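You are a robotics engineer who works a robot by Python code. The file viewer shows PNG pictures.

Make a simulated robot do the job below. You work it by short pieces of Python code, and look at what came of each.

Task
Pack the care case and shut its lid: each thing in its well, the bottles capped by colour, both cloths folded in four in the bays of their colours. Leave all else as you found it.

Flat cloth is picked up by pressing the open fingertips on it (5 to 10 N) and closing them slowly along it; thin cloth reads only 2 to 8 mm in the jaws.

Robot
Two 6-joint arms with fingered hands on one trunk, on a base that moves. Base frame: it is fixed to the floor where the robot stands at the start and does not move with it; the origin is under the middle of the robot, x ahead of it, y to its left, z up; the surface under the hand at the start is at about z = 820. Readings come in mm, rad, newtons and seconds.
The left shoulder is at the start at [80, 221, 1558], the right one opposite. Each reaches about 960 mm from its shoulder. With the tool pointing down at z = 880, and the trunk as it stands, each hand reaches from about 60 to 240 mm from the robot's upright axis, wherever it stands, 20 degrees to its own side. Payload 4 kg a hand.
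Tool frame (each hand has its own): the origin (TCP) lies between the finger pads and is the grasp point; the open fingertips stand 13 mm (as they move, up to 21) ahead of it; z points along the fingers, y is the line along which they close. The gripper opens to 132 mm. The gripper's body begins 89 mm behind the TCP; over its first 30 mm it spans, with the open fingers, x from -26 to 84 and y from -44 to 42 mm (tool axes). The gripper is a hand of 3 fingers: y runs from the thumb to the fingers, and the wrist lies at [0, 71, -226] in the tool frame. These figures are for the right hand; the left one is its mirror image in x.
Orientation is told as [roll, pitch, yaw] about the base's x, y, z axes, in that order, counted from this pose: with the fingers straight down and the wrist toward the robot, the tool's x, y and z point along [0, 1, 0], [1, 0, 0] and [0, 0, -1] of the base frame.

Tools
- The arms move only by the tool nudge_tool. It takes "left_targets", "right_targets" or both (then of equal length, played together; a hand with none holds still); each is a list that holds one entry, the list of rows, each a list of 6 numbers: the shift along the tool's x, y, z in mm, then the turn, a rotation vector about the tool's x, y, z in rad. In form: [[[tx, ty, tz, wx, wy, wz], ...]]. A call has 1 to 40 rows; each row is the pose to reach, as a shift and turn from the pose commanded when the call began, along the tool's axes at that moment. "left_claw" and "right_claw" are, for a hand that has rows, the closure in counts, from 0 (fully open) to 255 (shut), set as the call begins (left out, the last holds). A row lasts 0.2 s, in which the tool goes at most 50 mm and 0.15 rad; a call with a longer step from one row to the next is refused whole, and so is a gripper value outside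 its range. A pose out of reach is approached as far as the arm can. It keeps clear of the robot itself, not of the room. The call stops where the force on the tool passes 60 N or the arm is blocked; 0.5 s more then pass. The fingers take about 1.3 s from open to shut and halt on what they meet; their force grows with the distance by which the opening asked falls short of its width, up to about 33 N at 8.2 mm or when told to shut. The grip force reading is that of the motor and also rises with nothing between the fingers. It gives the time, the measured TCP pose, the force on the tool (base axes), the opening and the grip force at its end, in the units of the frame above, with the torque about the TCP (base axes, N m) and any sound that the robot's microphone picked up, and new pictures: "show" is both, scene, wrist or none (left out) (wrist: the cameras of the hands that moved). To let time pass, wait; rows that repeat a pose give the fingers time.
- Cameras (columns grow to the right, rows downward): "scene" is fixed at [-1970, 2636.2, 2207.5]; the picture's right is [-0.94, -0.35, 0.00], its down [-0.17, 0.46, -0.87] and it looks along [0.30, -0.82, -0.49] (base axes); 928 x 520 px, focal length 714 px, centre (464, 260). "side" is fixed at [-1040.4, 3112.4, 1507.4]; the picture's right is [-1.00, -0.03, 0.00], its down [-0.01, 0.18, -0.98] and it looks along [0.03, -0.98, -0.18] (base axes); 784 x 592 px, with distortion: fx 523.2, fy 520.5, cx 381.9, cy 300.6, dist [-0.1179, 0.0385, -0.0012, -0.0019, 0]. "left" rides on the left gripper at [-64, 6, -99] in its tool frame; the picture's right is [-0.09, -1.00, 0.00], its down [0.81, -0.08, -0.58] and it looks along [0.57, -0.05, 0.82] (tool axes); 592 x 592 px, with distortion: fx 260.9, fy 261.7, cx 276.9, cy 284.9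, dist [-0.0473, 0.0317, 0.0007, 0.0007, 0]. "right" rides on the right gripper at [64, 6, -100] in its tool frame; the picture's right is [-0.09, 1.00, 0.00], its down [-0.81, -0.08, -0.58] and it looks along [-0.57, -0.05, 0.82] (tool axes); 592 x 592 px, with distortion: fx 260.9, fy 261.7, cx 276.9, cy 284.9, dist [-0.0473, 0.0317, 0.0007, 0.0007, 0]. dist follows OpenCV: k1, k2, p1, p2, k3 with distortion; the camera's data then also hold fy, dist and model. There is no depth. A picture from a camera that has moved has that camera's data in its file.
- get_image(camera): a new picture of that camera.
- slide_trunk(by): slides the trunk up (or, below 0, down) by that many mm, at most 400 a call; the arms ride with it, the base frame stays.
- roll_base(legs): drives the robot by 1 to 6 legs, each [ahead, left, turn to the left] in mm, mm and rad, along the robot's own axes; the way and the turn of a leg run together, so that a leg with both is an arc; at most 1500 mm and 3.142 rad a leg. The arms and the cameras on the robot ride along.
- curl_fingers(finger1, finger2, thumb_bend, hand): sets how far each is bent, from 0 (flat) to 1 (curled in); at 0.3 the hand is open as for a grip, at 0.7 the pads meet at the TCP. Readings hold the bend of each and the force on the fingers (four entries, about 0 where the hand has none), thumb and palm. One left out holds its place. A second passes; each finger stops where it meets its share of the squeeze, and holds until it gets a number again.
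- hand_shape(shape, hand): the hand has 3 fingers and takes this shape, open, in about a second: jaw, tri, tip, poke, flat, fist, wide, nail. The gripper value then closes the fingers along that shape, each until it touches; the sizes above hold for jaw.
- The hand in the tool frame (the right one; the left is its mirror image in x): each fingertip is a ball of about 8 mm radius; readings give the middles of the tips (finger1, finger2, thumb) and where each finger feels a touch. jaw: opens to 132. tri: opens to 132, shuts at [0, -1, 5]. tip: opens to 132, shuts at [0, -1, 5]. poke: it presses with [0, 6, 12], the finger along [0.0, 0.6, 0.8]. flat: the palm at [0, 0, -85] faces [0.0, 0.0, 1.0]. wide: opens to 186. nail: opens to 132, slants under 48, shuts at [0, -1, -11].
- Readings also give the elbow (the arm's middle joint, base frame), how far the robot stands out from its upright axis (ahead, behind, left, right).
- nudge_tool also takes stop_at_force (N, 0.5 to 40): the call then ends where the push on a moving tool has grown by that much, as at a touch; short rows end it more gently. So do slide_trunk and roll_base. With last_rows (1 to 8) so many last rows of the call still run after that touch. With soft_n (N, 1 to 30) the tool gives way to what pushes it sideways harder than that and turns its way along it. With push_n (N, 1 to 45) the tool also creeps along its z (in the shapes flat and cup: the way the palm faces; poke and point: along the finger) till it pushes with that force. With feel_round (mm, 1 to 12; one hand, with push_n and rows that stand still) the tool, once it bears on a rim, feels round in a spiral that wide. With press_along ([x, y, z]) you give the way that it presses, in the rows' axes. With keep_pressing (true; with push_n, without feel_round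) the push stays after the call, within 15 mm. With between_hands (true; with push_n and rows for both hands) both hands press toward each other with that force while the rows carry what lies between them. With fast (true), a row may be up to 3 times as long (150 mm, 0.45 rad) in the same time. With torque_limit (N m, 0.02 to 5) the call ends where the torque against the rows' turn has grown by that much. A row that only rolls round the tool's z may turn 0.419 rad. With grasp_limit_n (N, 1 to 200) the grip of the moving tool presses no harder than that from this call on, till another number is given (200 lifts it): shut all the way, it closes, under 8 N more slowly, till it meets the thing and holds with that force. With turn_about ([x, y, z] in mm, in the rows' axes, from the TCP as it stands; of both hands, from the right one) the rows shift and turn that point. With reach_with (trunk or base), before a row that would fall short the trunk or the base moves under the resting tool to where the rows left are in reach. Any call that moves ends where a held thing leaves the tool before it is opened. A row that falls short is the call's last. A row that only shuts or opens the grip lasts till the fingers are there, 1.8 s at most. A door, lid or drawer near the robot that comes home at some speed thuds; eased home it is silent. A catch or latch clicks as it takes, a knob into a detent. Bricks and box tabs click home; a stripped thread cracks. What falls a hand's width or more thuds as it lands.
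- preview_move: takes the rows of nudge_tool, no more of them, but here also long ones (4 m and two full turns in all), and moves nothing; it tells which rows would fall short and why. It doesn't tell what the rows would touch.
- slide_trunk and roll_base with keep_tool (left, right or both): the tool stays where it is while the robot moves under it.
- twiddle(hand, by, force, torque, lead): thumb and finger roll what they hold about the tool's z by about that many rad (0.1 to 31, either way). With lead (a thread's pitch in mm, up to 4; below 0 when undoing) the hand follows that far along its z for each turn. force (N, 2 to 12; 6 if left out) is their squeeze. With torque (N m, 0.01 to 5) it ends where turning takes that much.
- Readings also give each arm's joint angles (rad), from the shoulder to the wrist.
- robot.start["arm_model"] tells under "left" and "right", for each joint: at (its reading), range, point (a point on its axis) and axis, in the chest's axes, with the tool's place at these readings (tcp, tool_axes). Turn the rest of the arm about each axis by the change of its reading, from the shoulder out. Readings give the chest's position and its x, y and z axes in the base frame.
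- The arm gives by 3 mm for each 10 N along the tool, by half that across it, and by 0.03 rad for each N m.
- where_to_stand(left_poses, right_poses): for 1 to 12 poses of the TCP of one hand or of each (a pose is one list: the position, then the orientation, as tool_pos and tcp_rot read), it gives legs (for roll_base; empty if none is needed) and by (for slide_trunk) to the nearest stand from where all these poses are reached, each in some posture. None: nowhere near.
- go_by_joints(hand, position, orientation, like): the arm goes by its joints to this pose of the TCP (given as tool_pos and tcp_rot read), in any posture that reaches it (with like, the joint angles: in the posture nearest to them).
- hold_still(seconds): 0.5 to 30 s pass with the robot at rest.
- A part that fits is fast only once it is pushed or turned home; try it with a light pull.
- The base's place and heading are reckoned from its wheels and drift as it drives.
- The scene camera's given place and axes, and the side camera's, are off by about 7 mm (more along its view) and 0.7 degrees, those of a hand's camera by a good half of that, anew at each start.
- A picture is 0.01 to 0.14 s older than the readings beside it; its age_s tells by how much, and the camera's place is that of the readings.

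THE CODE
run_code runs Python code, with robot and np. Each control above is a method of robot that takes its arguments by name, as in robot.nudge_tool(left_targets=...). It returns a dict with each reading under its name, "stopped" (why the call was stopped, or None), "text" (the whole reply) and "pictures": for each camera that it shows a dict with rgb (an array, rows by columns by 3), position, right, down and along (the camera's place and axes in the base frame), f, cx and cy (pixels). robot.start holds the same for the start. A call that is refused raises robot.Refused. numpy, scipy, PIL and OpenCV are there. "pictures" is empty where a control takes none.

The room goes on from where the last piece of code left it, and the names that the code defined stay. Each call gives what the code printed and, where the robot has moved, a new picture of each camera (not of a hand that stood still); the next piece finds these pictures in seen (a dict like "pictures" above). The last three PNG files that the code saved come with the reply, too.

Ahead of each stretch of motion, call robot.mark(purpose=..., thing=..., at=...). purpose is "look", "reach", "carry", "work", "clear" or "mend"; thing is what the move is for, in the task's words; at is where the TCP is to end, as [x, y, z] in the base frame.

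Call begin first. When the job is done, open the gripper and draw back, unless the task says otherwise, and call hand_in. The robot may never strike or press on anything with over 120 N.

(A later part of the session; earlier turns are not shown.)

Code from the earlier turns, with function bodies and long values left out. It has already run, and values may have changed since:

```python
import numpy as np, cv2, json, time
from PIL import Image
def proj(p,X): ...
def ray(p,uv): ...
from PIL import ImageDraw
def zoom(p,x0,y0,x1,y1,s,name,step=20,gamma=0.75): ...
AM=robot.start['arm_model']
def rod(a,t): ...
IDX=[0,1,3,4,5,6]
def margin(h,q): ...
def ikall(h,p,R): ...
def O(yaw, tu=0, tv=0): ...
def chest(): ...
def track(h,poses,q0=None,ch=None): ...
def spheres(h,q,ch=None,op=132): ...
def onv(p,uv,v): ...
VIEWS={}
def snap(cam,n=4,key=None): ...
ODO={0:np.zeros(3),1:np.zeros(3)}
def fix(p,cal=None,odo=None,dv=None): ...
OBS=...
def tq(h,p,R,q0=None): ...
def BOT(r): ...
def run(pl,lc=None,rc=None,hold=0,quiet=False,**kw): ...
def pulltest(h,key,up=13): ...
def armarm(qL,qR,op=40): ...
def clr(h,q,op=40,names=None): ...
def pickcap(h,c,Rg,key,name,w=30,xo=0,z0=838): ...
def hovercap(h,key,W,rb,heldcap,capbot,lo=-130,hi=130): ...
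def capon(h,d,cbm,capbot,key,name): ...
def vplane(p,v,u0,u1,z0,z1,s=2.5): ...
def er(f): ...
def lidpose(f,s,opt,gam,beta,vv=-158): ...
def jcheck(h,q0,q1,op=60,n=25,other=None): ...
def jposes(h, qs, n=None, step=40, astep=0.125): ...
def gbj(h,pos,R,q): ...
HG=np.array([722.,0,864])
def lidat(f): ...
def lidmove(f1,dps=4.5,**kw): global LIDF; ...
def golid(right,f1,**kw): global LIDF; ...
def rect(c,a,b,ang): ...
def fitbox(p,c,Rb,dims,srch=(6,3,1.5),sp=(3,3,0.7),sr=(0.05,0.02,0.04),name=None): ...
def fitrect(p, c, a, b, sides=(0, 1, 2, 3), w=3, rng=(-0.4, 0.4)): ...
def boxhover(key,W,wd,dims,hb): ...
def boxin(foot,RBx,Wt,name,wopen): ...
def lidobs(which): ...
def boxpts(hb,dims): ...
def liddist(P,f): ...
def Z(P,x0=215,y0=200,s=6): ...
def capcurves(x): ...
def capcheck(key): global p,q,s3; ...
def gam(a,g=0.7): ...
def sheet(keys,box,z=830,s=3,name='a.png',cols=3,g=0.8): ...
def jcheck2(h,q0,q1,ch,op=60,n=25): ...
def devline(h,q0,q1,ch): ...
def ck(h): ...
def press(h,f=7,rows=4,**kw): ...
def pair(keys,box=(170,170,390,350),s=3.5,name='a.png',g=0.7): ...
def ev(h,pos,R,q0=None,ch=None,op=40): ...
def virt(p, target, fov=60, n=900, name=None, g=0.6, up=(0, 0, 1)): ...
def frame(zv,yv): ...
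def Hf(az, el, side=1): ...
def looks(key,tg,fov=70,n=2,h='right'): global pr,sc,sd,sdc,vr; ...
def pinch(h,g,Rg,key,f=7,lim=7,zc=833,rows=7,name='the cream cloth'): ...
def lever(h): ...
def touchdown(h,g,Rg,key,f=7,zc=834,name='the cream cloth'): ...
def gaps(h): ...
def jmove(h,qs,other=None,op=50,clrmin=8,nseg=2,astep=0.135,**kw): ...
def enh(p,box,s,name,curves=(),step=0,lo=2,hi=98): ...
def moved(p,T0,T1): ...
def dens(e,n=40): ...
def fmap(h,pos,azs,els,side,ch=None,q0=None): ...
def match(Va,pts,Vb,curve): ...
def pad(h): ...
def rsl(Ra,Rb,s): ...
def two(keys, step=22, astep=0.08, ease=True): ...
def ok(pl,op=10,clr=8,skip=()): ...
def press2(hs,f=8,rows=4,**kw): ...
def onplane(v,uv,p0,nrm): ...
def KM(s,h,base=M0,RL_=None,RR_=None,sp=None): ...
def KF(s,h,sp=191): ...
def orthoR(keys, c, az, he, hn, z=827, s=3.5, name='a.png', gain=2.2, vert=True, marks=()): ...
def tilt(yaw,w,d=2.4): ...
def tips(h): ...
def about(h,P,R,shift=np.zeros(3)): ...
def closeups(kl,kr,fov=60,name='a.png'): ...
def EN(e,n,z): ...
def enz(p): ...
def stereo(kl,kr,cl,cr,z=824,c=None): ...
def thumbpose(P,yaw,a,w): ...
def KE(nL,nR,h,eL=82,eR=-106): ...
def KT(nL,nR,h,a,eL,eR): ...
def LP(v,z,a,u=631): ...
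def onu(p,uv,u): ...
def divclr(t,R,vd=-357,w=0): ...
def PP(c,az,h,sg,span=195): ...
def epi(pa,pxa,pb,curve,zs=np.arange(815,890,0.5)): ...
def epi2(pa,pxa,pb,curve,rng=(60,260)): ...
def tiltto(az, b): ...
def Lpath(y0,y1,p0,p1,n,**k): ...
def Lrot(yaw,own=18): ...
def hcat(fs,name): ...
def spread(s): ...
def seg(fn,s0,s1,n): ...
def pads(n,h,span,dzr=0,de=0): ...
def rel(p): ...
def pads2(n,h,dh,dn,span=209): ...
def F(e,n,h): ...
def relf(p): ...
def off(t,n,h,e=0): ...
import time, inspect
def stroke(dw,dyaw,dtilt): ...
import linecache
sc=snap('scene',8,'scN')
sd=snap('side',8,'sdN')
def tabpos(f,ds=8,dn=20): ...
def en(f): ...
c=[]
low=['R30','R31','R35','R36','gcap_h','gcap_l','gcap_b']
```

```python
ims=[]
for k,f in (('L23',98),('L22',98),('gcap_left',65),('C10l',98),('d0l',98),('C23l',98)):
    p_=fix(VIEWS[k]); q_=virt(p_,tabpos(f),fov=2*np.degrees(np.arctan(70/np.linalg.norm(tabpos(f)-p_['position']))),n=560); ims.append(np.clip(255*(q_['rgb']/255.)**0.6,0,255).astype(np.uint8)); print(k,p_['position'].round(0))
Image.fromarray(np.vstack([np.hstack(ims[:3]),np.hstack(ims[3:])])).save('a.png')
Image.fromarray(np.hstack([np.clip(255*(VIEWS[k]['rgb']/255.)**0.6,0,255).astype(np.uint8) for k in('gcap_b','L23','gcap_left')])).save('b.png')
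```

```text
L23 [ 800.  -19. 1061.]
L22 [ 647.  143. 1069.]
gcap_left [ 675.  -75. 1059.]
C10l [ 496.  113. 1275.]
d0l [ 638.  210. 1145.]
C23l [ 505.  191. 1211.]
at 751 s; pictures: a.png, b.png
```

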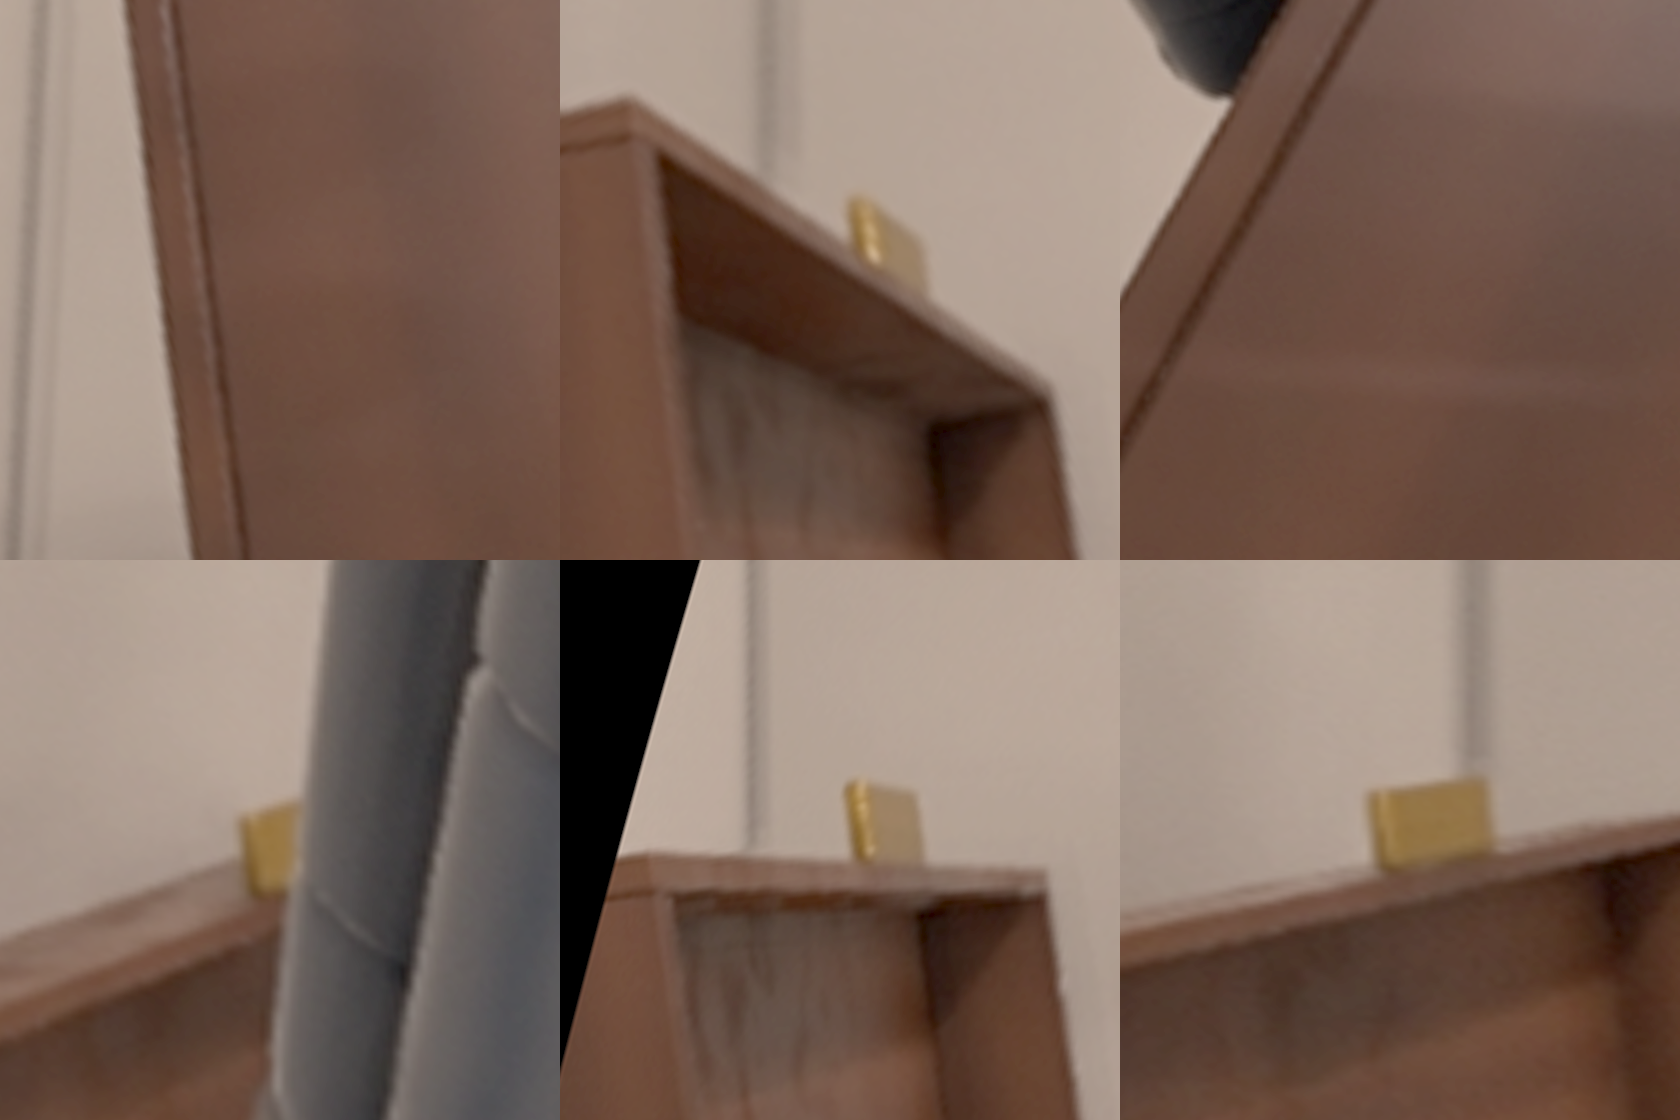

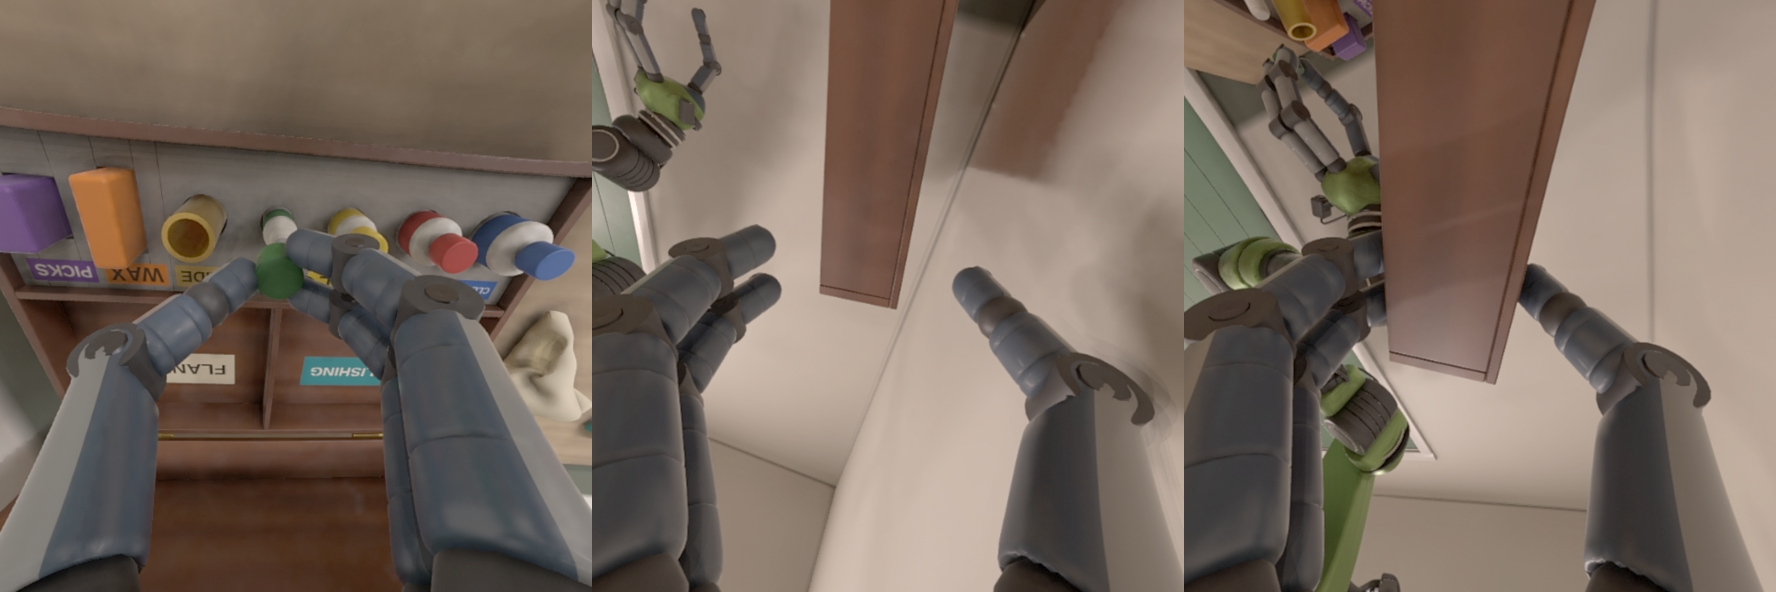

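```python
QV={}
ims=[]
for k in ('L22','C10l','d0l','C23l','C22l','C30l'):
    p_=fix(VIEWS[k]); q_=virt(p_,tabpos(98),fov=2*np.degrees(np.arctan(35/np.linalg.norm(tabpos(98)-p_['position']))),n=560); QV[k]=q_
    I=Image.fromarray(np.clip(255*(q_['rgb']/255.)**0.6,0,255).astype(np.uint8)); D=ImageDraw.Draw(I,'RGBA')
    for x in range(0,560,40): D.line([(x,0),(x,560)],fill=(255,255,255,40)); D.line([(0,x),(560,x)],fill=(255,255,255,40)); D.text((x+2,2),str(x),fill=(0,0,255,255)); D.text((2,x+2),str(x),fill=(0,0,255,255))
    D.text((500,540),k,fill=(255,0,0,255)); ims.append(np.array(I)); print(k,p_['position'].round(0),VIEWS[k]['epoch'])
Image.fromarray(np.vstack([np.hstack(ims[:3]),np.hstack(ims[3:])])).save('a.png'); print(ODO)
```

```text
L22 [ 647.  143. 1069.] 3
C10l [ 496.  113. 1275.] 4
d0l [ 638.  210. 1145.] 4
C23l [ 505.  191. 1211.] 4
C22l [ 499.  221. 1166.] 4
C30l [ 474.  245. 1002.] 4
{0: array([0.37, 1.22, 0.  ]), 1: array([-0.37, -1.84, -0.  ]), 2: array([-1.11, -0.91, -0.  ]), 3: array([0., 0., 0.]), 4: array([0., 0., 0.]), 5: array([0., 0., 0.]), 6: array([0., 0., 0.]), 7: array([0., 0., 0.])}
at 751 s; pictures: a.png
```

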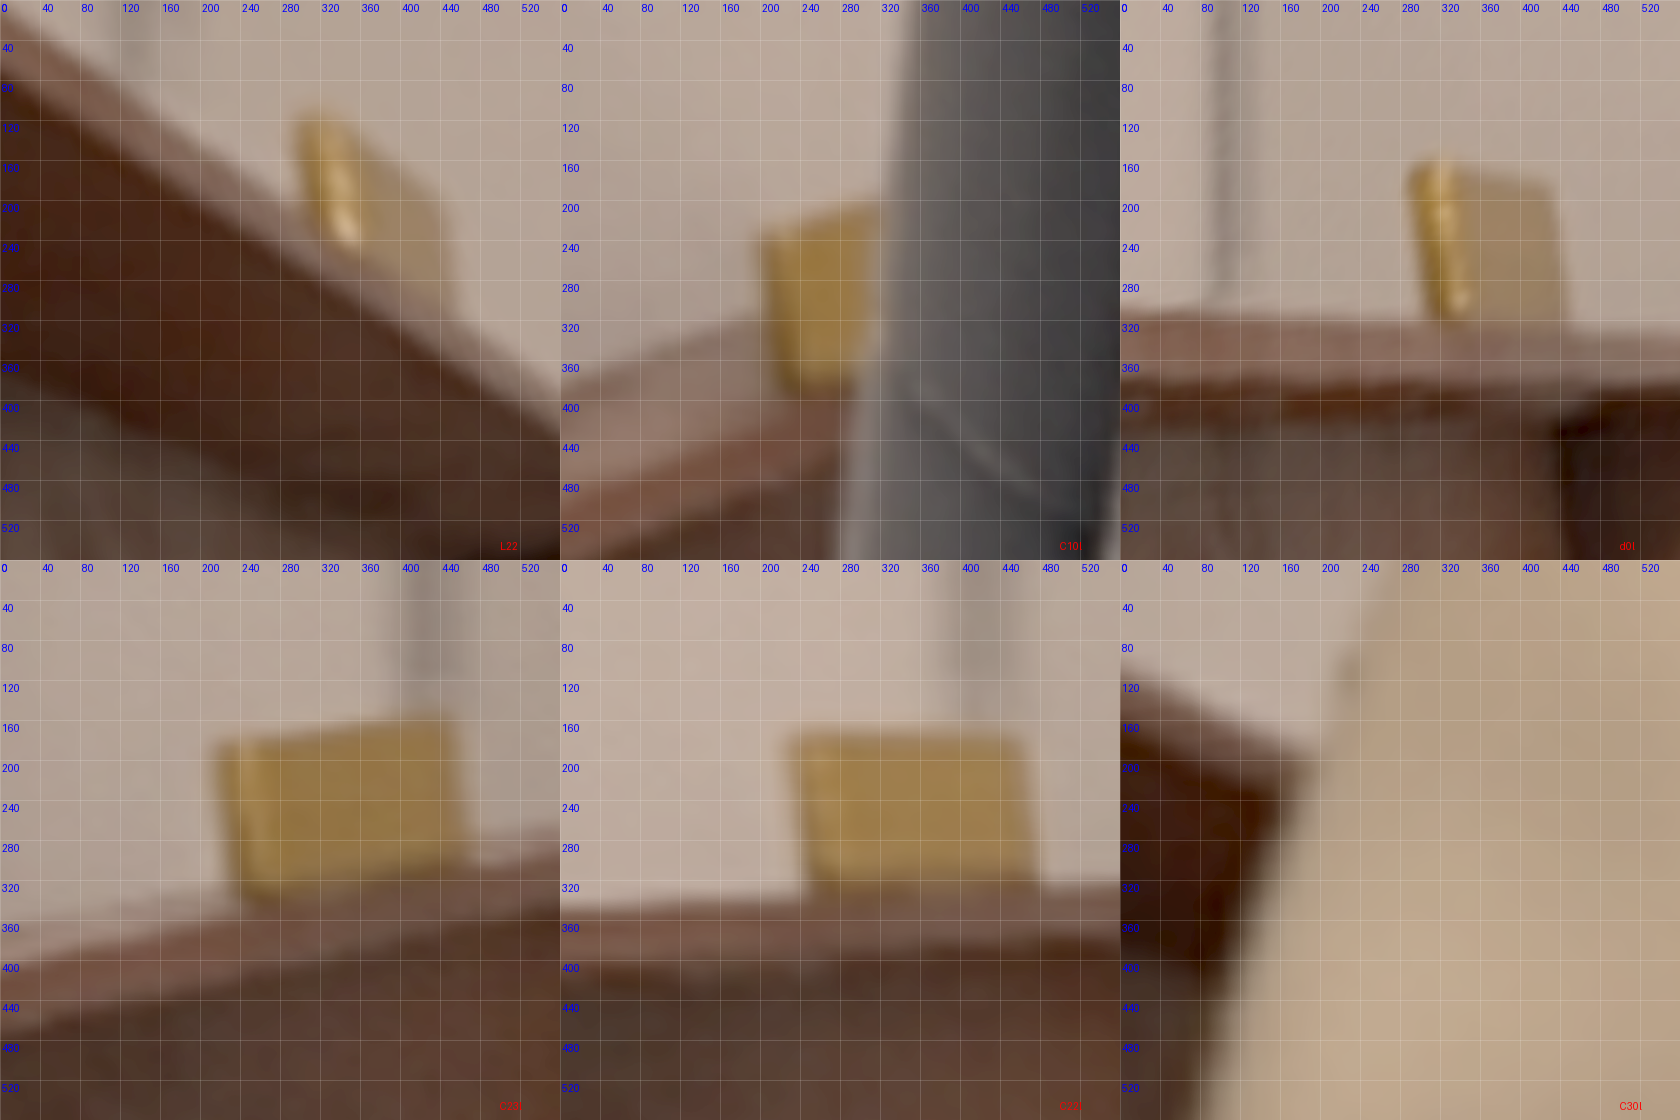

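```python
def sn(P,f=98): d=P-HG; return np.array([d@er(f),d@en(f),P[1]]).round(1)
near={'L22':(335,112),'C10l':(218,228),'d0l':(325,160),'C23l':(248,178),'C22l':(255,170)}
far={'L22':(442,205),'d0l':(432,185),'C23l':(455,148),'C22l':(463,176)}
for k,uv in near.items(): print('near',k,sn(onv(QV[k],uv,-327)))
for k,uv in far.items(): print('far',k,sn(onv(QV[k],uv,-387)))
def trip(d):
    A=np.zeros((3,3)); b=np.zeros(3)
    for k,uv in d.items():
        r_=ray(QV[k],uv)[0]; r_=r_/np.linalg.norm(r_); M_=np.eye(3)-np.outer(r_,r_); A+=M_; b+=M_@QV[k]['position']
    return np.linalg.solve(A,b)
print(sn(trip(near)),sn(trip(far)))
# rim outer edge: planes through camera
E={'L22':((0,20),(560,437)),'d0l':((0,312),(560,332)),'C23l':((0,425),(560,307)),'C22l':((0,350),(560,323)),'C10l':((0,500),(280,400))}
A=[];b=[]
for k,(a1,a2) in E.items():
    n_=np.cross(ray(QV[k],a1)[0],ray(QV[k],a2)[0]); n_/=np.linalg.norm(n_); A.append([n_[0],n_[2]]); b.append(n_@QV[k]['position']-n_[1]*(-357)); print(k,n_.round(3))
x_=np.linalg.lstsq(np.array(A),np.array(b),rcond=None)[0]; print('edge',x_,sn(np.array([x_[0],-357,x_[1]])),np.array(A)@x_-b)
sheet(['q5l','q5r'],(690,750,-570,-150),z=863,s=4,name='a.png',cols=1,g=0.6)
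```

```text
near L22 [ 310.3    3.3 -327. ]
near C10l [ 309.4    8.5 -327. ]
near d0l [ 309.6    5.1 -327. ]
near C23l [ 311.3    7.1 -327. ]
near C22l [ 309.8    6.8 -327. ]
far L22 [ 310.2    4.2 -387. ]
far d0l [ 309.     5.5 -387. ]
far C23l [ 311.6    7.9 -387. ]
far C22l [ 309.4    6.7 -387. ]
[ 309.8    3.3 -320.5] [ 309.5    4.2 -381.3]
L22 [ 0.61  0.02 -0.79]
d0l [ 0.04 -0.   -1.  ]
C23l [-0.23 -0.   -0.97]
C22l [-0.06  0.   -1.  ]
C10l [-0.4   0.01 -0.92]
edge [ 765.45 1149.71] [ 289.     3.3 -357. ] [-0.56  0.7   0.03  0.52 -0.88]
at 751 s; pictures: a.png
```

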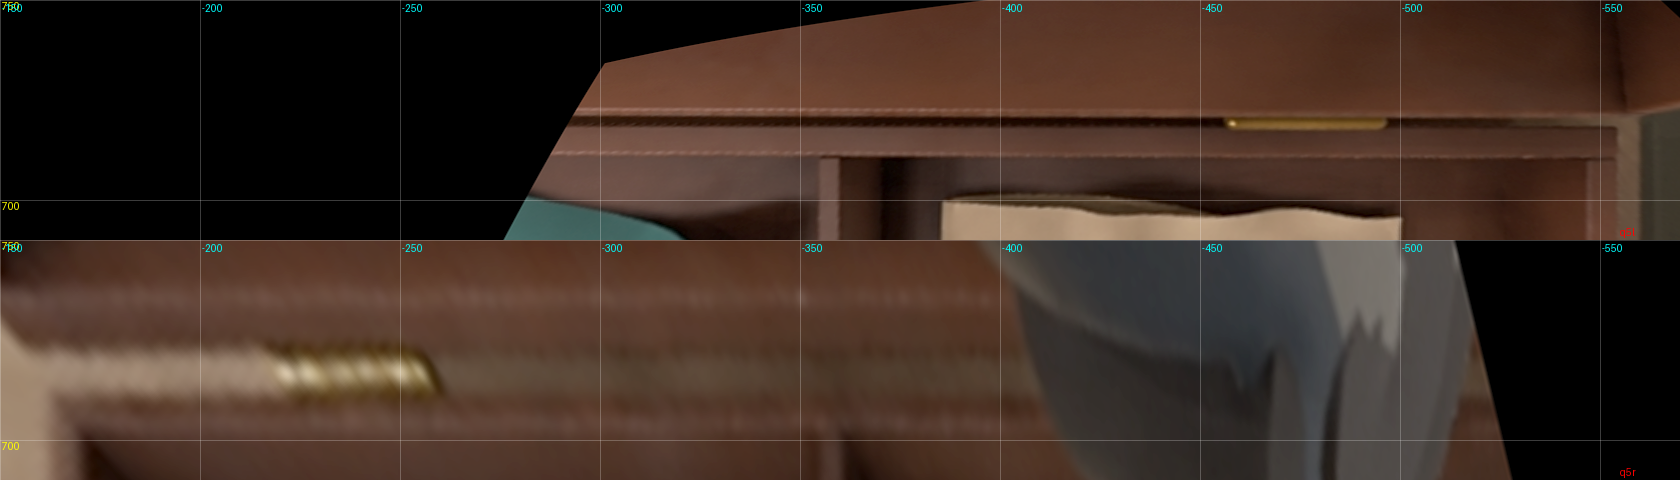

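```python
HG=np.array([721.,0,862.5])
def tabR(f,th,beta):
    e=np.radians(f+th); z=np.array([np.cos(e),0,-np.sin(e)]); y=np.array([-np.sin(e),0,-np.cos(e)])
    return rod(y,np.radians(beta))@np.c_[np.cross(y,z),y,z]
def LPt(f,s,n,v=-357): return HG+er(f)*s+en(f)*n+[0,v,0]
def gripose(f,th=24,beta=0,w=46,sf=302,nf=-3.5):
    R_=tabR(f,th,beta); return LPt(f,sf,nf)-R_@np.array([0,w/2+8,5.]),R_
def hookpose(f,th,beta=0,w=76,st=276,nt=59.5):
    R_=tabR(f,th,beta); return LPt(f,st,nt)-R_@np.array([0,-w/2-8,4.]),R_
def obsclr(h,q,ch,op,names=('bench','backwall','rightwall')):
    out={}
    for nm,c_,r_ in spheres(h,q,ch,op=op):
        for on in names:
            lo,hi=OBS[on]; d=np.linalg.norm(np.maximum(np.maximum(np.array(lo)-c_,c_-np.array(hi)),0))-r_
            if on=='bench' and nm=='fing': continue
            out[on]=min(out.get(on,1e9),round(d))
    return out
c0,Rc0=chest(); resT=[]
t_=time.time()
for h in('right','left'):
  for du,dz in((0,0),(0,110),(-120,0),(-120,110)):
    ch=(c0+[du,0,dz],Rc0)
    for beta in(-40,-25,-12,0,12,25,40):
        path=[hookpose(98,0,beta),hookpose(93,10,beta),hookpose(88,22,beta)]+[gripose(f,24,beta) for f in np.linspace(87,0,19)]
        for q0 in ikall(h,ch[1].T@(path[0][0]-ch[0]),ch[1].T@path[0][1]):
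            tr=track(h,path,q0,ch)
            bad=[i for i,(q_,e) in enumerate(tr) if e>0.005]
            qs=np.array([q_ for q_,e in tr]); n_=bad[0] if bad else len(tr)
            cl={}
            for q_ in qs[:n_]:
                for k,v in obsclr(h,q_,ch,60).items(): cl[k]=min(cl.get(k,1e9),v)
            resT.append((n_,h,du,dz,beta,round(min(margin(h,q_) for q_ in qs[:n_]),2),round(np.abs(np.diff(qs[:n_],axis=0)).max(),2) if n_>1 else 0,cl,qs[0][IDX].round(2),qs[n_-1][IDX].round(2)))
for x_ in sorted(resT,key=lambda x:-x[0])[:45]: print(x_)
print(time.time()-t_)
```

```text
: 39, 'rightwall': 86, 'bench': 33}, array([ 0.1 ,  0.84,  1.16, -2.75,  1.44,  0.15]), array([ 0.54, -0.5 ,  1.54, -0.92,  1.2 , -2.16]))
(22, 'right', -120, 0, 25, np.float64(0.12), np.float64(0.25), {'backwall': 39, 'rightwall': 37, 'bench': 33}, array([-0.21,  0.87,  1.09,  2.7 ,  1.45, -0.05]), array([-0.88, -0.41,  1.49,  1.13,  1.43,  1.97]))
(22, 'right', -120, 0, 40, np.float64(0.34), np.float64(0.23), {'backwall': 42, 'rightwall': 72, 'bench': 18}, array([-0.28,  0.87,  1.  ,  2.45,  1.39, -0.07]), array([-0.92, -0.25,  1.33,  1.21,  1.65,  1.78]))
(22, 'right', -120, 110, -40, np.float64(0.32), np.float64(0.34), {'backwall': 42, 'rightwall': 35, 'bench': 18}, array([ 0.18,  0.78,  0.86, -2.45,  1.15, -0.01]), array([ 0.7 , -0.07,  0.68, -1.11,  1.68, -2.27]))
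(22, 'right', -120, 110, -25, np.float64(0.09), np.float64(0.33), {'backwall': 39, 'rightwall': 86, 'bench': 33}, array([ 0.1 ,  0.77,  0.97, -2.73,  1.2 ,  0.04]), array([ 0.54, -0.25,  0.92, -0.85,  1.44, -2.45]))
(22, 'right', -120, 110, 25, np.float64(0.12), np.float64(0.3), {'backwall': 39, 'rightwall': 66, 'bench': 33}, array([-0.21,  0.81,  0.89,  2.67,  1.21,  0.07]), array([-0.88, -0.15,  0.84,  1.11,  1.6 ,  2.32]))
(22, 'right', -120, 110, 40, np.float64(0.19), np.float64(0.44), {'backwall': 42, 'rightwall': 98, 'bench': 18}, array([-0.28,  0.85,  0.72,  2.39,  1.17,  0.14]), array([-0.92,  0.1 ,  0.47,  1.29,  1.82,  2.27]))
(22, 'left', 0, 0, -12, np.float64(0.09), np.float64(0.39), {'backwall': 38, 'rightwall': 135, 'bench': 44}, array([-0.73,  1.06,  0.79, -0.49, -1.51, -2.55]), array([-1.63,  0.46,  0.5 , -1.68, -1.92, -1.1 ]))
(22, 'left', 0, 0, -12, np.float64(0.07), np.float64(0.39), {'backwall': 38, 'rightwall': 135, 'bench': 44}, array([-0.73,  1.05,  0.79,  2.65,  1.52,  0.59]), array([-1.63,  0.46,  0.5 ,  1.46,  1.92,  2.05]))
(22, 'left', 0, 0, 0, np.float64(0.22), np.float64(0.26), {'backwall': 37, 'rightwall': 183, 'bench': 47}, array([-0.67,  0.94,  1.04, -0.34, -1.52, -2.53]), array([-1.65,  0.23,  0.87, -1.79, -1.76, -1.13]))
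(22, 'left', 0, 0, 12, np.float64(0.22), np.float64(0.22), {'backwall': 38, 'rightwall': 220, 'bench': 44}, array([-0.61,  0.84,  1.21, -0.18, -1.49, -2.47]), array([-1.65,  0.08,  1.06, -1.87, -1.61, -1.05]))
(22, 'left', 0, 0, 25, np.float64(0.26), np.float64(0.2), {'backwall': 39, 'rightwall': 221, 'bench': 33}, array([-0.55,  0.74,  1.35, -0.  , -1.41, -2.4 ]), array([-1.61, -0.05,  1.19, -1.98, -1.44, -0.88]))
(22, 'left', 0, 0, 40, np.float64(0.36), np.float64(0.25), {'backwall': 41, 'rightwall': 222, 'bench': 18}, array([-0.48,  0.63,  1.46,  0.19, -1.27, -2.33]), array([-1.51, -0.17,  1.26, -2.2 , -1.24, -0.59]))
(22, 'left', -120, 0, 25, np.float64(0.46), np.float64(0.43), {'backwall': 39, 'rightwall': 221, 'bench': 33}, array([-0.46,  1.14,  0.56,  0.06, -1.03, -2.51]), array([-1.24, -0.01,  1.14, -2.19, -1.15, -0.7 ]))
(22, 'left', -120, 0, 40, np.float64(0.34), np.float64(0.4), {'backwall': 42, 'rightwall': 222, 'bench': 18}, array([-0.39,  0.98,  0.79,  0.29, -0.98, -2.5 ]), array([-1.09, -0.08,  1.17, -2.53, -0.98, -0.29]))
(21, 'right', 0, 0, -40, np.float64(0.0), np.float64(0.21), {'backwall': 41, 'rightwall': 35, 'bench': 58}, array([ 0.22,  0.51,  1.67, -2.5 ,  1.6 ,  0.3 ]), array([ 1.38, -0.57,  1.66, -1.46,  2.  , -1.64]))
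(21, 'right', 0, 110, 25, np.float64(0.0), np.float64(0.22), {'backwall': 39, 'rightwall': -26, 'bench': 75}, array([-0.25,  0.44,  1.53,  2.67,  1.47, -0.01]), array([-1.62, -0.36,  1.2 ,  1.66,  2.01,  2.07]))
(21, 'left', 0, 110, 12, np.float64(0.24), np.float64(0.41), {'backwall': 38, 'rightwall': 220, 'bench': 85}, array([-0.61,  0.75,  1.05, -0.19, -1.24, -2.43]), array([-1.63,  0.28,  0.52, -1.79, -1.64, -0.7 ]))
(21, 'left', 0, 110, 25, np.float64(0.27), np.float64(0.31), {'backwall': 39, 'rightwall': 221, 'bench': 75}, array([-0.55,  0.65,  1.19, -0.01, -1.16, -2.4 ]), array([-1.59,  0.11,  0.75, -1.95, -1.49, -0.59]))
(21, 'left', 0, 110, 40, np.float64(0.38), np.float64(0.29), {'backwall': 41, 'rightwall': 222, 'bench': 58}, array([-0.48,  0.54,  1.27,  0.22, -1.01, -2.39]), array([-1.49,  0.  ,  0.81, -2.21, -1.36, -0.32]))
(20, 'right', 0, 0, 25, np.float64(0.05), np.float64(0.22), {'backwall': 39, 'rightwall': -56, 'bench': 116}, array([-0.25,  0.57,  1.67,  2.67,  1.71, -0.13]), array([-1.55, -0.61,  1.87,  1.52,  1.91,  1.61]))
(20, 'right', 0, 0, 40, np.float64(0.03), np.float64(0.17), {'backwall': 41, 'rightwall': -2, 'bench': 98}, array([-0.35,  0.55,  1.6 ,  2.43,  1.64, -0.2 ]), array([-1.41, -0.46,  1.74,  1.46,  1.97,  1.43]))
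(20, 'right', 0, 110, -40, np.float64(0.09), np.float64(0.21), {'backwall': 42, 'rightwall': 35, 'bench': 98}, array([ 0.22,  0.4 ,  1.5 , -2.48,  1.38,  0.13]), array([ 1.32, -0.44,  1.34, -1.57,  1.92, -1.84]))
(20, 'right', 0, 110, -25, np.float64(0.1), np.float64(0.29), {'backwall': 39, 'rightwall': 86, 'bench': 116}, array([ 0.12,  0.41,  1.58, -2.74,  1.44,  0.12]), array([ 1.53, -0.59,  1.47, -1.64,  1.89, -2.01]))
(20, 'right', 0, 110, 40, np.float64(0.02), np.float64(0.19), {'backwall': 41, 'rightwall': 25, 'bench': 98}, array([-0.35,  0.45,  1.42,  2.42,  1.43, -0.03]), array([-1.41, -0.3 ,  1.26,  1.6 ,  1.99,  1.78]))
(20, 'left', 0, 110, 0, np.float64(0.26), np.float64(0.3), {'backwall': 37, 'rightwall': 183, 'bench': 129}, array([-0.67,  0.87,  0.85, -0.35, -1.28, -2.44]), array([-1.61,  0.29,  0.7 , -1.64, -1.66, -0.99]))
(19, 'left', 0, 110, -12, np.float64(0.28), np.float64(0.43), {'backwall': 38, 'rightwall': 135, 'bench': 168}, array([-0.73,  1.05,  0.47, -0.52, -1.23, -2.4 ]), array([-1.57,  0.37,  0.72, -1.53, -1.73, -1.22]))
(19, 'left', 0, 110, -12, np.float64(0.07), np.float64(0.43), {'backwall': 38, 'rightwall': 135, 'bench': 168}, array([-0.73,  1.05,  0.47,  2.62,  1.24,  0.74]), array([-1.57,  0.37,  0.72,  1.61,  1.73,  1.93]))
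(12, 'right', 0, 0, -25, np.float64(0.0), np.float64(0.16), {'backwall': 39, 'rightwall': 86, 'bench': 199}, array([ 0.12,  0.54,  1.72, -2.74,  1.69,  0.23]), array([ 0.32, -0.35,  2.57, -2.51,  1.31, -0.09]))
(10, 'right', 0, 0, -40, np.float64(0.0), np.float64(0.15), {'backwall': 41, 'rightwall': 35, 'bench': 199}, array([ 0.22,  0.51,  1.67,  0.65, -1.6 , -2.84]), array([ 0.4 , -0.06,  2.36,  0.82, -1.55, -3.  ]))
(10, 'right', 0, 0, -25, np.float64(0.0), np.float64(0.16), {'backwall': 39, 'rightwall': 86, 'bench': 199}, array([ 0.12,  0.54,  1.72,  0.4 , -1.69, -2.91]), array([ 0.24, -0.05,  2.47,  0.51, -1.6 , -3.  ]))
(10, 'right', -120, 0, -40, np.float64(0.02), np.float64(0.22), {'backwall': 42, 'rightwall': 35, 'bench': 217}, array([ 0.18,  0.82,  1.1 ,  0.64, -1.37, -2.96]), array([ 0.28,  0.21,  2.03,  0.75, -1.45, -2.98]))
(10, 'right', -120, 0, -25, np.float64(0.01), np.float64(0.24), {'backwall': 39, 'rightwall': 86, 'bench': 219}, array([ 0.1 ,  0.84,  1.16,  0.39, -1.44, -3.  ]), array([ 0.16,  0.23,  2.12,  0.46, -1.51, -3.  ]))
(9, 'right', 0, 0, -12, np.float64(0.0), np.float64(0.17), {'backwall': 38, 'rightwall': 127, 'bench': 207}, array([ 0.03,  0.56,  1.74,  0.18, -1.74, -3.  ]), array([ 0.05,  0.11,  2.42,  0.2 , -1.77, -3.  ]))
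(9, 'right', 0, 0, 40, np.float64(0.0), np.float64(0.15), {'backwall': 41, 'rightwall': 140, 'bench': 208}, array([-0.35,  0.55,  1.6 , -0.71, -1.64,  2.94]), array([-0.53,  0.12,  2.21, -0.89, -1.71,  3.  ]))
(5, 'left', -120, 0, 40, np.float64(0.0), np.float64(0.27), {'backwall': 42, 'rightwall': 222, 'bench': 337}, array([-0.39,  0.98,  0.79, -2.85,  0.98,  0.64]), array([-0.42,  0.86,  1.1 , -2.86,  1.28,  0.78]))
(2, 'left', 0, 0, 0, np.float64(0.01), np.float64(0.1), {'backwall': 37, 'rightwall': 183, 'bench': 385}, array([-0.67,  0.94,  1.04,  2.81,  1.52,  0.61]), array([-0.67,  0.95,  1.06,  2.85,  1.63,  0.61]))
(2, 'left', 0, 110, 0, np.float64(0.01), np.float64(0.11), {'backwall': 37, 'rightwall': 183, 'bench': 398}, array([-0.67,  0.87,  0.85,  2.79,  1.28,  0.7 ]), array([-0.68,  0.86,  0.9 ,  2.85,  1.39,  0.68]))
36.1693971157074
at 751 s; pictures: none, as the robot has not moved
```

```python
print(np.array(AM['right']['range']).round(2).tolist())
def lpath(beta): return [hookpose(98,0,beta,st=335),hookpose(98,0,beta),hookpose(93,10,beta)]+[gripose(f,24,beta) for f in np.linspace(85,0,18)]
LQ={}
for beta in(5,12):
    P_=lpath(beta); q0,e=tq('left',*P_[0],[-0.61,0.84,0,1.21,-0.18,-1.49,-2.47]); tr=track('left',P_,q0); LQ[beta]=[q_ for q_,e in tr]; print(beta,max(e for _,e in tr),min(margin('left',q_) for q_ in LQ[beta]),LQ[beta][0].round(2),LQ[beta][-1].round(2))
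def lidsweep(h,q,op):
    best=1e9
    for nm,c_,r_ in spheres(h,q,op=op):
        rr=np.hypot(c_[0]-HG[0],max(c_[2]-HG[2],0)); dv=max(c_[1]-(-154),-558-c_[1],0); best=min(best,np.hypot(max(rr-297,0),dv)-r_)
    return round(best)
out=[]
for u_ in(300,330,360):
  for v_ in(-470,-500,-525):
    for z_ in(880,910,950):
      for yaw in(80,100,120,140):
        for tu in(0,15):
            q_,e=tq('right',[u_,v_,z_],O(yaw,tu))
            if e>0.003: continue
            oc=obsclr('right',q_,chest(),112); ls=lidsweep('right',q_,112)
            if min(oc.values())<20 or ls<15: continue
            aa=[round(min(armarm(ql,q_,op=80) for ql in LQ[b][8::2]+[LQ[b][-1]])) for b in(5,12)]
            out.append((aa,u_,v_,z_,yaw,tu,oc,ls,round(margin('right',q_),2),q_[IDX].round(2)))
for o_ in sorted(out,key=lambda o:-o[0][1])[:20]: print(o_)
```

```text
[[-1.87, 1.87], [-1.15, 2.16], [0.0, 0.0], [0.03, 2.57], [-2.86, 2.86], [-2.01, 2.01], [-3.0, 3.0]]
5 8.769591221869096e-05 0.2169333878564943 [-0.64  0.99  0.    1.11 -0.27 -1.6  -2.54] [-1.65  0.16  0.    0.96 -1.82 -1.7  -1.1 ]
12 9.843998962334926e-05 0.22106742870053164 [-0.61  0.93  0.    1.21 -0.17 -1.58 -2.5 ] [-1.65  0.08  0.    1.06 -1.87 -1.61 -1.05]
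([-23, 0], 300, -500, 950, 120, 0, {'backwall': 528, 'rightwall': 34, 'bench': 212}, 92, np.float64(0.05), array([ 0.87, -0.93,  2.52, -0.15, -0.9 , -2.92]))
([-27, -1], 330, -500, 950, 120, 0, {'backwall': 498, 'rightwall': 34, 'bench': 212}, 62, np.float64(0.06), array([ 0.6 , -0.85,  2.5 , -0.33, -1.03, -2.62]))
([-23, -1], 360, -500, 950, 120, 15, {'backwall': 472, 'rightwall': 34, 'bench': 198}, 35, np.float64(0.1), array([ 0.84, -0.92,  2.47,  0.01, -0.7 , -2.85]))
([-27, -2], 330, -470, 950, 140, 0, {'backwall': 485, 'rightwall': 56, 'bench': 212}, 46, np.float64(0.01), array([ 0.58, -0.94,  2.52, -0.1 , -0.89, -3.  ]))
([-26, -2], 330, -500, 950, 80, 15, {'backwall': 511, 'rightwall': 26, 'bench': 197}, 72, np.float64(0.07), array([ 0.59, -0.9 ,  2.5 , -0.55, -1.15, -1.79]))
([-23, -2], 330, -500, 950, 100, 15, {'backwall': 522, 'rightwall': 26, 'bench': 196}, 83, np.float64(0.07), array([ 0.84, -0.96,  2.49, -0.28, -0.79, -2.37]))
([-23, -3], 300, -500, 950, 80, 15, {'backwall': 541, 'rightwall': 26, 'bench': 197}, 101, np.float64(0.05), array([ 0.93, -0.98,  2.51, -0.39, -0.94, -2.1 ]))
([-27, -3], 300, -500, 950, 100, 0, {'backwall': 527, 'rightwall': 26, 'bench': 212}, 112, np.float64(0.06), array([ 0.56, -0.89,  2.51, -0.55, -1.17, -2.21]))
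([-28, -3], 360, -500, 950, 100, 15, {'backwall': 492, 'rightwall': 26, 'bench': 196}, 54, np.float64(0.09), array([ 0.55, -0.88,  2.48, -0.48, -0.96, -2.05]))
([-30, -4], 360, -500, 950, 120, 0, {'backwall': 468, 'rightwall': 34, 'bench': 212}, 33, np.float64(0.09), array([ 0.45, -0.76,  2.48, -0.41, -1.14, -2.48]))
([-32, -5], 300, -500, 950, 80, 0, {'backwall': 503, 'rightwall': 26, 'bench': 212}, 101, np.float64(0.07), array([ 0.43, -0.81,  2.49, -0.68, -1.49, -1.84]))
([-28, -6], 300, -470, 950, 100, 15, {'backwall': 552, 'rightwall': 56, 'bench': 197}, 112, np.float64(0.05), array([ 1.02, -1.11,  2.51, -0.12, -0.63, -2.61]))
([-29, -6], 330, -470, 910, 140, 0, {'backwall': 485, 'rightwall': 56, 'bench': 172}, 39, np.float64(0.02), array([ 0.59, -0.92,  2.4 , -0.1 , -0.79, -2.99]))
([-33, -6], 330, -500, 950, 100, 0, {'backwall': 497, 'rightwall': 26, 'bench': 212}, 83, np.float64(0.08), array([ 0.4 , -0.8 ,  2.49, -0.59, -1.31, -2.11]))
([-33, -6], 360, -500, 950, 80, 15, {'backwall': 481, 'rightwall': 26, 'bench': 197}, 43, np.float64(0.09), array([ 0.42, -0.81,  2.48, -0.6 , -1.3 , -1.67]))
([-31, -7], 300, -470, 910, 120, 0, {'backwall': 528, 'rightwall': 64, 'bench': 172}, 85, np.float64(0.16), array([ 0.43, -0.97,  2.41, -0.49, -0.9 , -2.32]))
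([-27, -7], 300, -500, 910, 100, 0, {'backwall': 527, 'rightwall': 26, 'bench': 172}, 106, np.float64(0.18), array([ 0.56, -0.87,  2.39, -0.57, -1.08, -2.15]))
([-33, -7], 360, -470, 950, 140, 0, {'backwall': 455, 'rightwall': 56, 'bench': 212}, 17, np.float64(0.07), array([ 0.4 , -0.84,  2.5 , -0.23, -0.99, -2.78]))
([-33, -8], 330, -500, 950, 80, 0, {'backwall': 473, 'rightwall': 26, 'bench': 212}, 71, np.float64(0.11), array([ 0.33, -0.72,  2.46, -0.69, -1.61, -1.8 ]))
([-30, -9], 330, -500, 910, 80, 15, {'backwall': 511, 'rightwall': 26, 'bench': 157}, 65, np.float64(0.19), array([ 0.59, -0.88,  2.38, -0.57, -1.06, -1.73]))
at 751 s; pictures: none, as the robot has not moved
```

```python
def tabR(f,th,beta):
    e=np.radians(f+th); z=np.array([np.cos(e),0,-np.sin(e)]); y=np.array([-np.sin(e),0,-np.cos(e)])
    return rod(-en(f),np.radians(beta))@np.c_[np.cross(y,z),y,z]
LQ={}
for beta in(12,18):
    P_=lpath(beta); q0,e=tq('left',*P_[0],[-0.61,0.84,0,1.21,-0.18,-1.49,-2.47]); tr=track('left',P_,q0); LQ[beta]=[q_ for q_,e in tr]; print(beta,max(e for _,e in tr),min(margin('left',q_) for q_ in LQ[beta]),LQ[beta][0].round(2),LQ[beta][-1].round(2),obsclr('left',LQ[beta][-1],chest(),70),obsclr('left',LQ[beta][1],chest(),76))
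out=[]
for u_ in(290,320,350):
  for v_ in(-440,-470,-500):
    for z_ in(900,930,950):
      for yaw in(100,120,140):
        for tu in(0,15):
          for tv in(10,20):
            q_,e=tq('right',[u_,v_,z_],O(yaw,tu,tv))
            if e>0.003: continue
            oc=obsclr('right',q_,chest(),112); ls=lidsweep('right',q_,112)
            if min(oc.values())<25 or ls<20 or margin('right',q_)<0.1: continue
            aa=[round(min(armarm(ql,q_,op=80) for ql in LQ[b][8::2]+[LQ[b][-1]])) for b in(12,18)]
            out.append((aa,u_,v_,z_,yaw,tu,tv,oc,ls,round(margin('right',q_),2),q_[IDX].round(2)))
for o_ in sorted(out,key=lambda o:-o[0][1])[:14]: print(o_)
def aadetail(qL,qR,op=80):
    A=[spheres('left',qL,op=op),spheres('right',qR,op=op)]
    return min((round(np.linalg.norm(a[1]-b[1])-a[2]-b[2]),a[0],b[0],a[1].round(0).tolist(),b[1].round(0).tolist()) for a in A[0] for b in A[1])
o_=sorted(out,key=lambda o:-o[0][1])[0]; qR=np.insert(o_[-1],2,0)
for ql in LQ[18][8::2]+[LQ[18][-1]]: print(aadetail(ql,qR))
```

```text
12 9.783281037659967e-05 0.22220999445110046 [-0.61  0.93  0.    1.21 -0.17 -1.58 -2.5 ] [-1.65  0.08  0.    1.07 -1.88 -1.57 -1.13] {'backwall': 416, 'rightwall': 218, 'bench': 45} {'backwall': 38, 'rightwall': 220, 'bench': 354}
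18 9.310049776250317e-05 0.2350471486189687 [-0.58  0.89  0.    1.29 -0.09 -1.56 -2.46] [-1.63  0.01  0.    1.15 -1.93 -1.46 -1.11] {'backwall': 416, 'rightwall': 222, 'bench': 44} {'backwall': 38, 'rightwall': 220, 'bench': 340}
([-1, 19], 320, -470, 930, 100, 0, 10, {'backwall': 507, 'rightwall': 58, 'bench': 190}, 87, np.float64(0.11), array([ 0.54, -0.81,  2.46, -0.39, -1.29, -2.24]))
([-3, 18], 350, -470, 930, 120, 0, 10, {'backwall': 478, 'rightwall': 55, 'bench': 190}, 37, np.float64(0.12), array([ 0.57, -0.78,  2.44, -0.19, -1.15, -2.61]))
([-6, 16], 350, -470, 930, 100, 0, 10, {'backwall': 477, 'rightwall': 58, 'bench': 190}, 58, np.float64(0.14), array([ 0.42, -0.72,  2.43, -0.42, -1.39, -2.14]))
([-3, 15], 320, -470, 930, 120, 0, 10, {'backwall': 508, 'rightwall': 55, 'bench': 190}, 67, np.float64(0.1), array([ 0.77, -0.86,  2.47, -0.09, -1.06, -2.81]))
([-2, 14], 320, -440, 930, 100, 0, 20, {'backwall': 507, 'rightwall': 70, 'bench': 184}, 86, np.float64(0.11), array([ 0.63, -0.79,  2.46, -0.21, -1.37, -2.35]))
([-6, 14], 350, -440, 930, 120, 15, 10, {'backwall': 479, 'rightwall': 85, 'bench': 171}, 36, np.float64(0.13), array([ 0.73, -0.99,  2.44,  0.07, -0.72, -2.77]))
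([-8, 13], 320, -440, 900, 120, 0, 10, {'backwall': 508, 'rightwall': 85, 'bench': 160}, 64, np.float64(0.18), array([ 0.44, -0.9 ,  2.39, -0.29, -1.  , -2.41]))
([-6, 13], 350, -440, 930, 100, 0, 20, {'backwall': 477, 'rightwall': 70, 'bench': 184}, 56, np.float64(0.14), array([ 0.49, -0.7 ,  2.43, -0.25, -1.46, -2.23]))
([-10, 13], 350, -440, 930, 120, 0, 10, {'backwall': 478, 'rightwall': 85, 'bench': 190}, 37, np.float64(0.11), array([ 0.31, -0.82,  2.46, -0.33, -1.19, -2.32]))
([-9, 12], 290, -440, 900, 100, 0, 10, {'backwall': 537, 'rightwall': 88, 'bench': 160}, 114, np.float64(0.17), array([ 0.37, -0.93,  2.4 , -0.47, -1.19, -1.99]))
([-8, 12], 320, -440, 900, 100, 0, 10, {'backwall': 507, 'rightwall': 88, 'bench': 160}, 84, np.float64(0.19), array([ 0.24, -0.84,  2.38, -0.48, -1.32, -1.91]))
([-5, 12], 350, -470, 930, 100, 15, 10, {'backwall': 499, 'rightwall': 58, 'bench': 174}, 54, np.float64(0.12), array([ 0.75, -0.89,  2.44, -0.16, -0.94, -2.37]))
([-7, 12], 350, -500, 950, 100, 0, 10, {'backwall': 477, 'rightwall': 28, 'bench': 210}, 61, np.float64(0.1), array([ 0.61, -0.67,  2.46, -0.35, -1.4 , -2.36]))
([-10, 11], 350, -440, 900, 120, 0, 10, {'backwall': 478, 'rightwall': 85, 'bench': 160}, 34, np.float64(0.2), array([ 0.31, -0.81,  2.37, -0.34, -1.11, -2.29]))
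(173, 'fore', 'wrist', [451.0, -218.0, 1268.0], [308.0, -440.0, 1165.0])
(118, 'wrist', 'wrist', [430.0, -287.0, 1294.0], [308.0, -440.0, 1165.0])
(61, 'wrist', 'wrist', [359.0, -287.0, 1237.0], [308.0, -440.0, 1165.0])
(20, 'wrist', 'fore', [300.0, -287.0, 1168.0], [210.0, -381.0, 1169.0])
(19, 'wrist', 'fore', [253.0, -287.0, 1090.0], [210.0, -381.0, 1169.0])
(56, 'body', 'fing', [338.0, -324.0, 1009.0], [323.0, -430.0, 975.0])
(43, 'body', 'fing', [318.0, -324.0, 940.0], [323.0, -421.0, 935.0])
(43, 'body', 'fing', [318.0, -324.0, 940.0], [323.0, -421.0, 935.0])
at 751 s; pictures: none, as the robot has not moved
```

```python
out=[]
for u_ in(140,180,220,260):
  for v_ in(-440,-470,-500):
    for z_ in(870,900):
      for yaw in(80,100,120,140):
        for tu in(-15,0,15):
          for tv in(0,12):
            q_,e=tq('right',[u_,v_,z_],O(yaw,tu,tv),[0.4,-0.95,0,2.3,-0.4,-1.0,-2.2])
            if e>0.003: continue
            oc=obsclr('right',q_,chest(),112)
            if min(oc.values())<30 or margin('right',q_)<0.12: continue
            aa=[round(min(armarm(ql,q_,op=80) for ql in LQ[b][12::2]+[LQ[b][-1]])) for b in(12,18)]
            out.append((aa,u_,v_,z_,yaw,tu,tv,oc,round(margin('right',q_),2),q_[IDX].round(2)))
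for o_ in sorted(out,key=lambda o:-o[0][1])[:16]: print(o_)
o_=sorted(out,key=lambda o:-o[0][1])[0]; qR=np.insert(o_[-1],2,0)
for ql in LQ[18][8::2]+[LQ[18][-1]]: print(aadetail(ql,qR))
```

```text
([-8, 13], 260, -440, 900, 80, 0, 12, {'backwall': 543, 'rightwall': 87, 'bench': 159}, np.float64(0.16), array([ 0.54, -0.94,  2.4 , -0.49, -1.34, -1.86]))
([-7, 12], 260, -440, 900, 120, -15, 12, {'backwall': 529, 'rightwall': 82, 'bench': 155}, np.float64(0.18), array([ 0.53, -0.88,  2.39, -0.31, -1.24, -2.58]))
([-11, 11], 220, -440, 900, 80, -15, 12, {'backwall': 522, 'rightwall': 87, 'bench': 155}, np.float64(0.21), array([ 0.4 , -0.87,  2.35, -0.59, -1.63, -1.87]))
([-11, 11], 220, -440, 900, 100, -15, 12, {'backwall': 546, 'rightwall': 87, 'bench': 155}, np.float64(0.18), array([ 0.57, -0.94,  2.39, -0.49, -1.31, -2.27]))
([-9, 11], 260, -440, 900, 100, -15, 12, {'backwall': 506, 'rightwall': 87, 'bench': 155}, np.float64(0.2), array([ 0.33, -0.83,  2.36, -0.5 , -1.51, -2.1 ]))
([-12, 10], 260, -470, 900, 120, -15, 0, {'backwall': 531, 'rightwall': 64, 'bench': 157}, np.float64(0.19), array([ 0.3 , -0.91,  2.37, -0.56, -1.2 , -2.34]))
([-16, 6], 260, -440, 900, 80, -15, 12, {'backwall': 482, 'rightwall': 87, 'bench': 155}, np.float64(0.23), array([ 0.26, -0.75,  2.32, -0.58, -1.78, -1.8 ]))
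([-14, 6], 260, -440, 900, 100, 0, 12, {'backwall': 567, 'rightwall': 87, 'bench': 159}, np.float64(0.16), array([ 0.87, -1.  ,  2.41, -0.26, -0.98, -2.51]))
([-15, 6], 260, -470, 900, 100, -15, 12, {'backwall': 506, 'rightwall': 57, 'bench': 155}, np.float64(0.22), array([ 0.6 , -0.78,  2.35, -0.47, -1.41, -2.36]))
([-15, 5], 260, -470, 900, 80, -15, 12, {'backwall': 482, 'rightwall': 57, 'bench': 155}, np.float64(0.26), array([ 0.49, -0.72,  2.31, -0.6 , -1.67, -2.01]))
([-17, 4], 180, -440, 900, 80, -15, 12, {'backwall': 562, 'rightwall': 87, 'bench': 155}, np.float64(0.18), array([ 0.78, -0.98,  2.37, -0.62, -1.34, -2.13]))
([-17, 4], 220, -470, 900, 120, -15, 0, {'backwall': 571, 'rightwall': 64, 'bench': 157}, np.float64(0.13), array([ 0.74, -1.02,  2.39, -0.44, -0.91, -2.73]))
([-16, 4], 260, -470, 900, 80, 0, 0, {'backwall': 543, 'rightwall': 56, 'bench': 162}, np.float64(0.19), array([ 0.22, -0.95,  2.37, -0.71, -1.43, -1.51]))
([-19, 3], 220, -440, 870, 80, -15, 12, {'backwall': 522, 'rightwall': 87, 'bench': 125}, np.float64(0.3), array([ 0.4 , -0.85,  2.26, -0.59, -1.57, -1.82]))
([-20, 3], 260, -440, 870, 80, 0, 12, {'backwall': 543, 'rightwall': 87, 'bench': 129}, np.float64(0.24), array([ 0.54, -0.91,  2.31, -0.49, -1.28, -1.83]))
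([-19, 3], 260, -440, 870, 100, -15, 12, {'backwall': 506, 'rightwall': 87, 'bench': 125}, np.float64(0.3), array([ 0.33, -0.81,  2.27, -0.5 , -1.44, -2.06]))
(183, 'fore', 'wrist', [422.0, -183.0, 1232.0], [271.0, -418.0, 1135.0])
(144, 'fore', 'wrist', [405.0, -246.0, 1262.0], [271.0, -418.0, 1135.0])
(72, 'wrist', 'wrist', [359.0, -287.0, 1237.0], [271.0, -418.0, 1135.0])
(21, 'wrist', 'fore', [300.0, -287.0, 1168.0], [223.0, -389.0, 1147.0])
(13, 'wrist', 'fore', [253.0, -287.0, 1090.0], [223.0, -389.0, 1147.0])
(59, 'body', 'fing', [338.0, -324.0, 1009.0], [277.0, -414.0, 964.0])
(32, 'body', 'fing', [318.0, -324.0, 940.0], [277.0, -400.0, 924.0])
(32, 'body', 'fing', [318.0, -324.0, 940.0], [277.0, -400.0, 924.0])
at 751 s; pictures: none, as the robot has not moved
```

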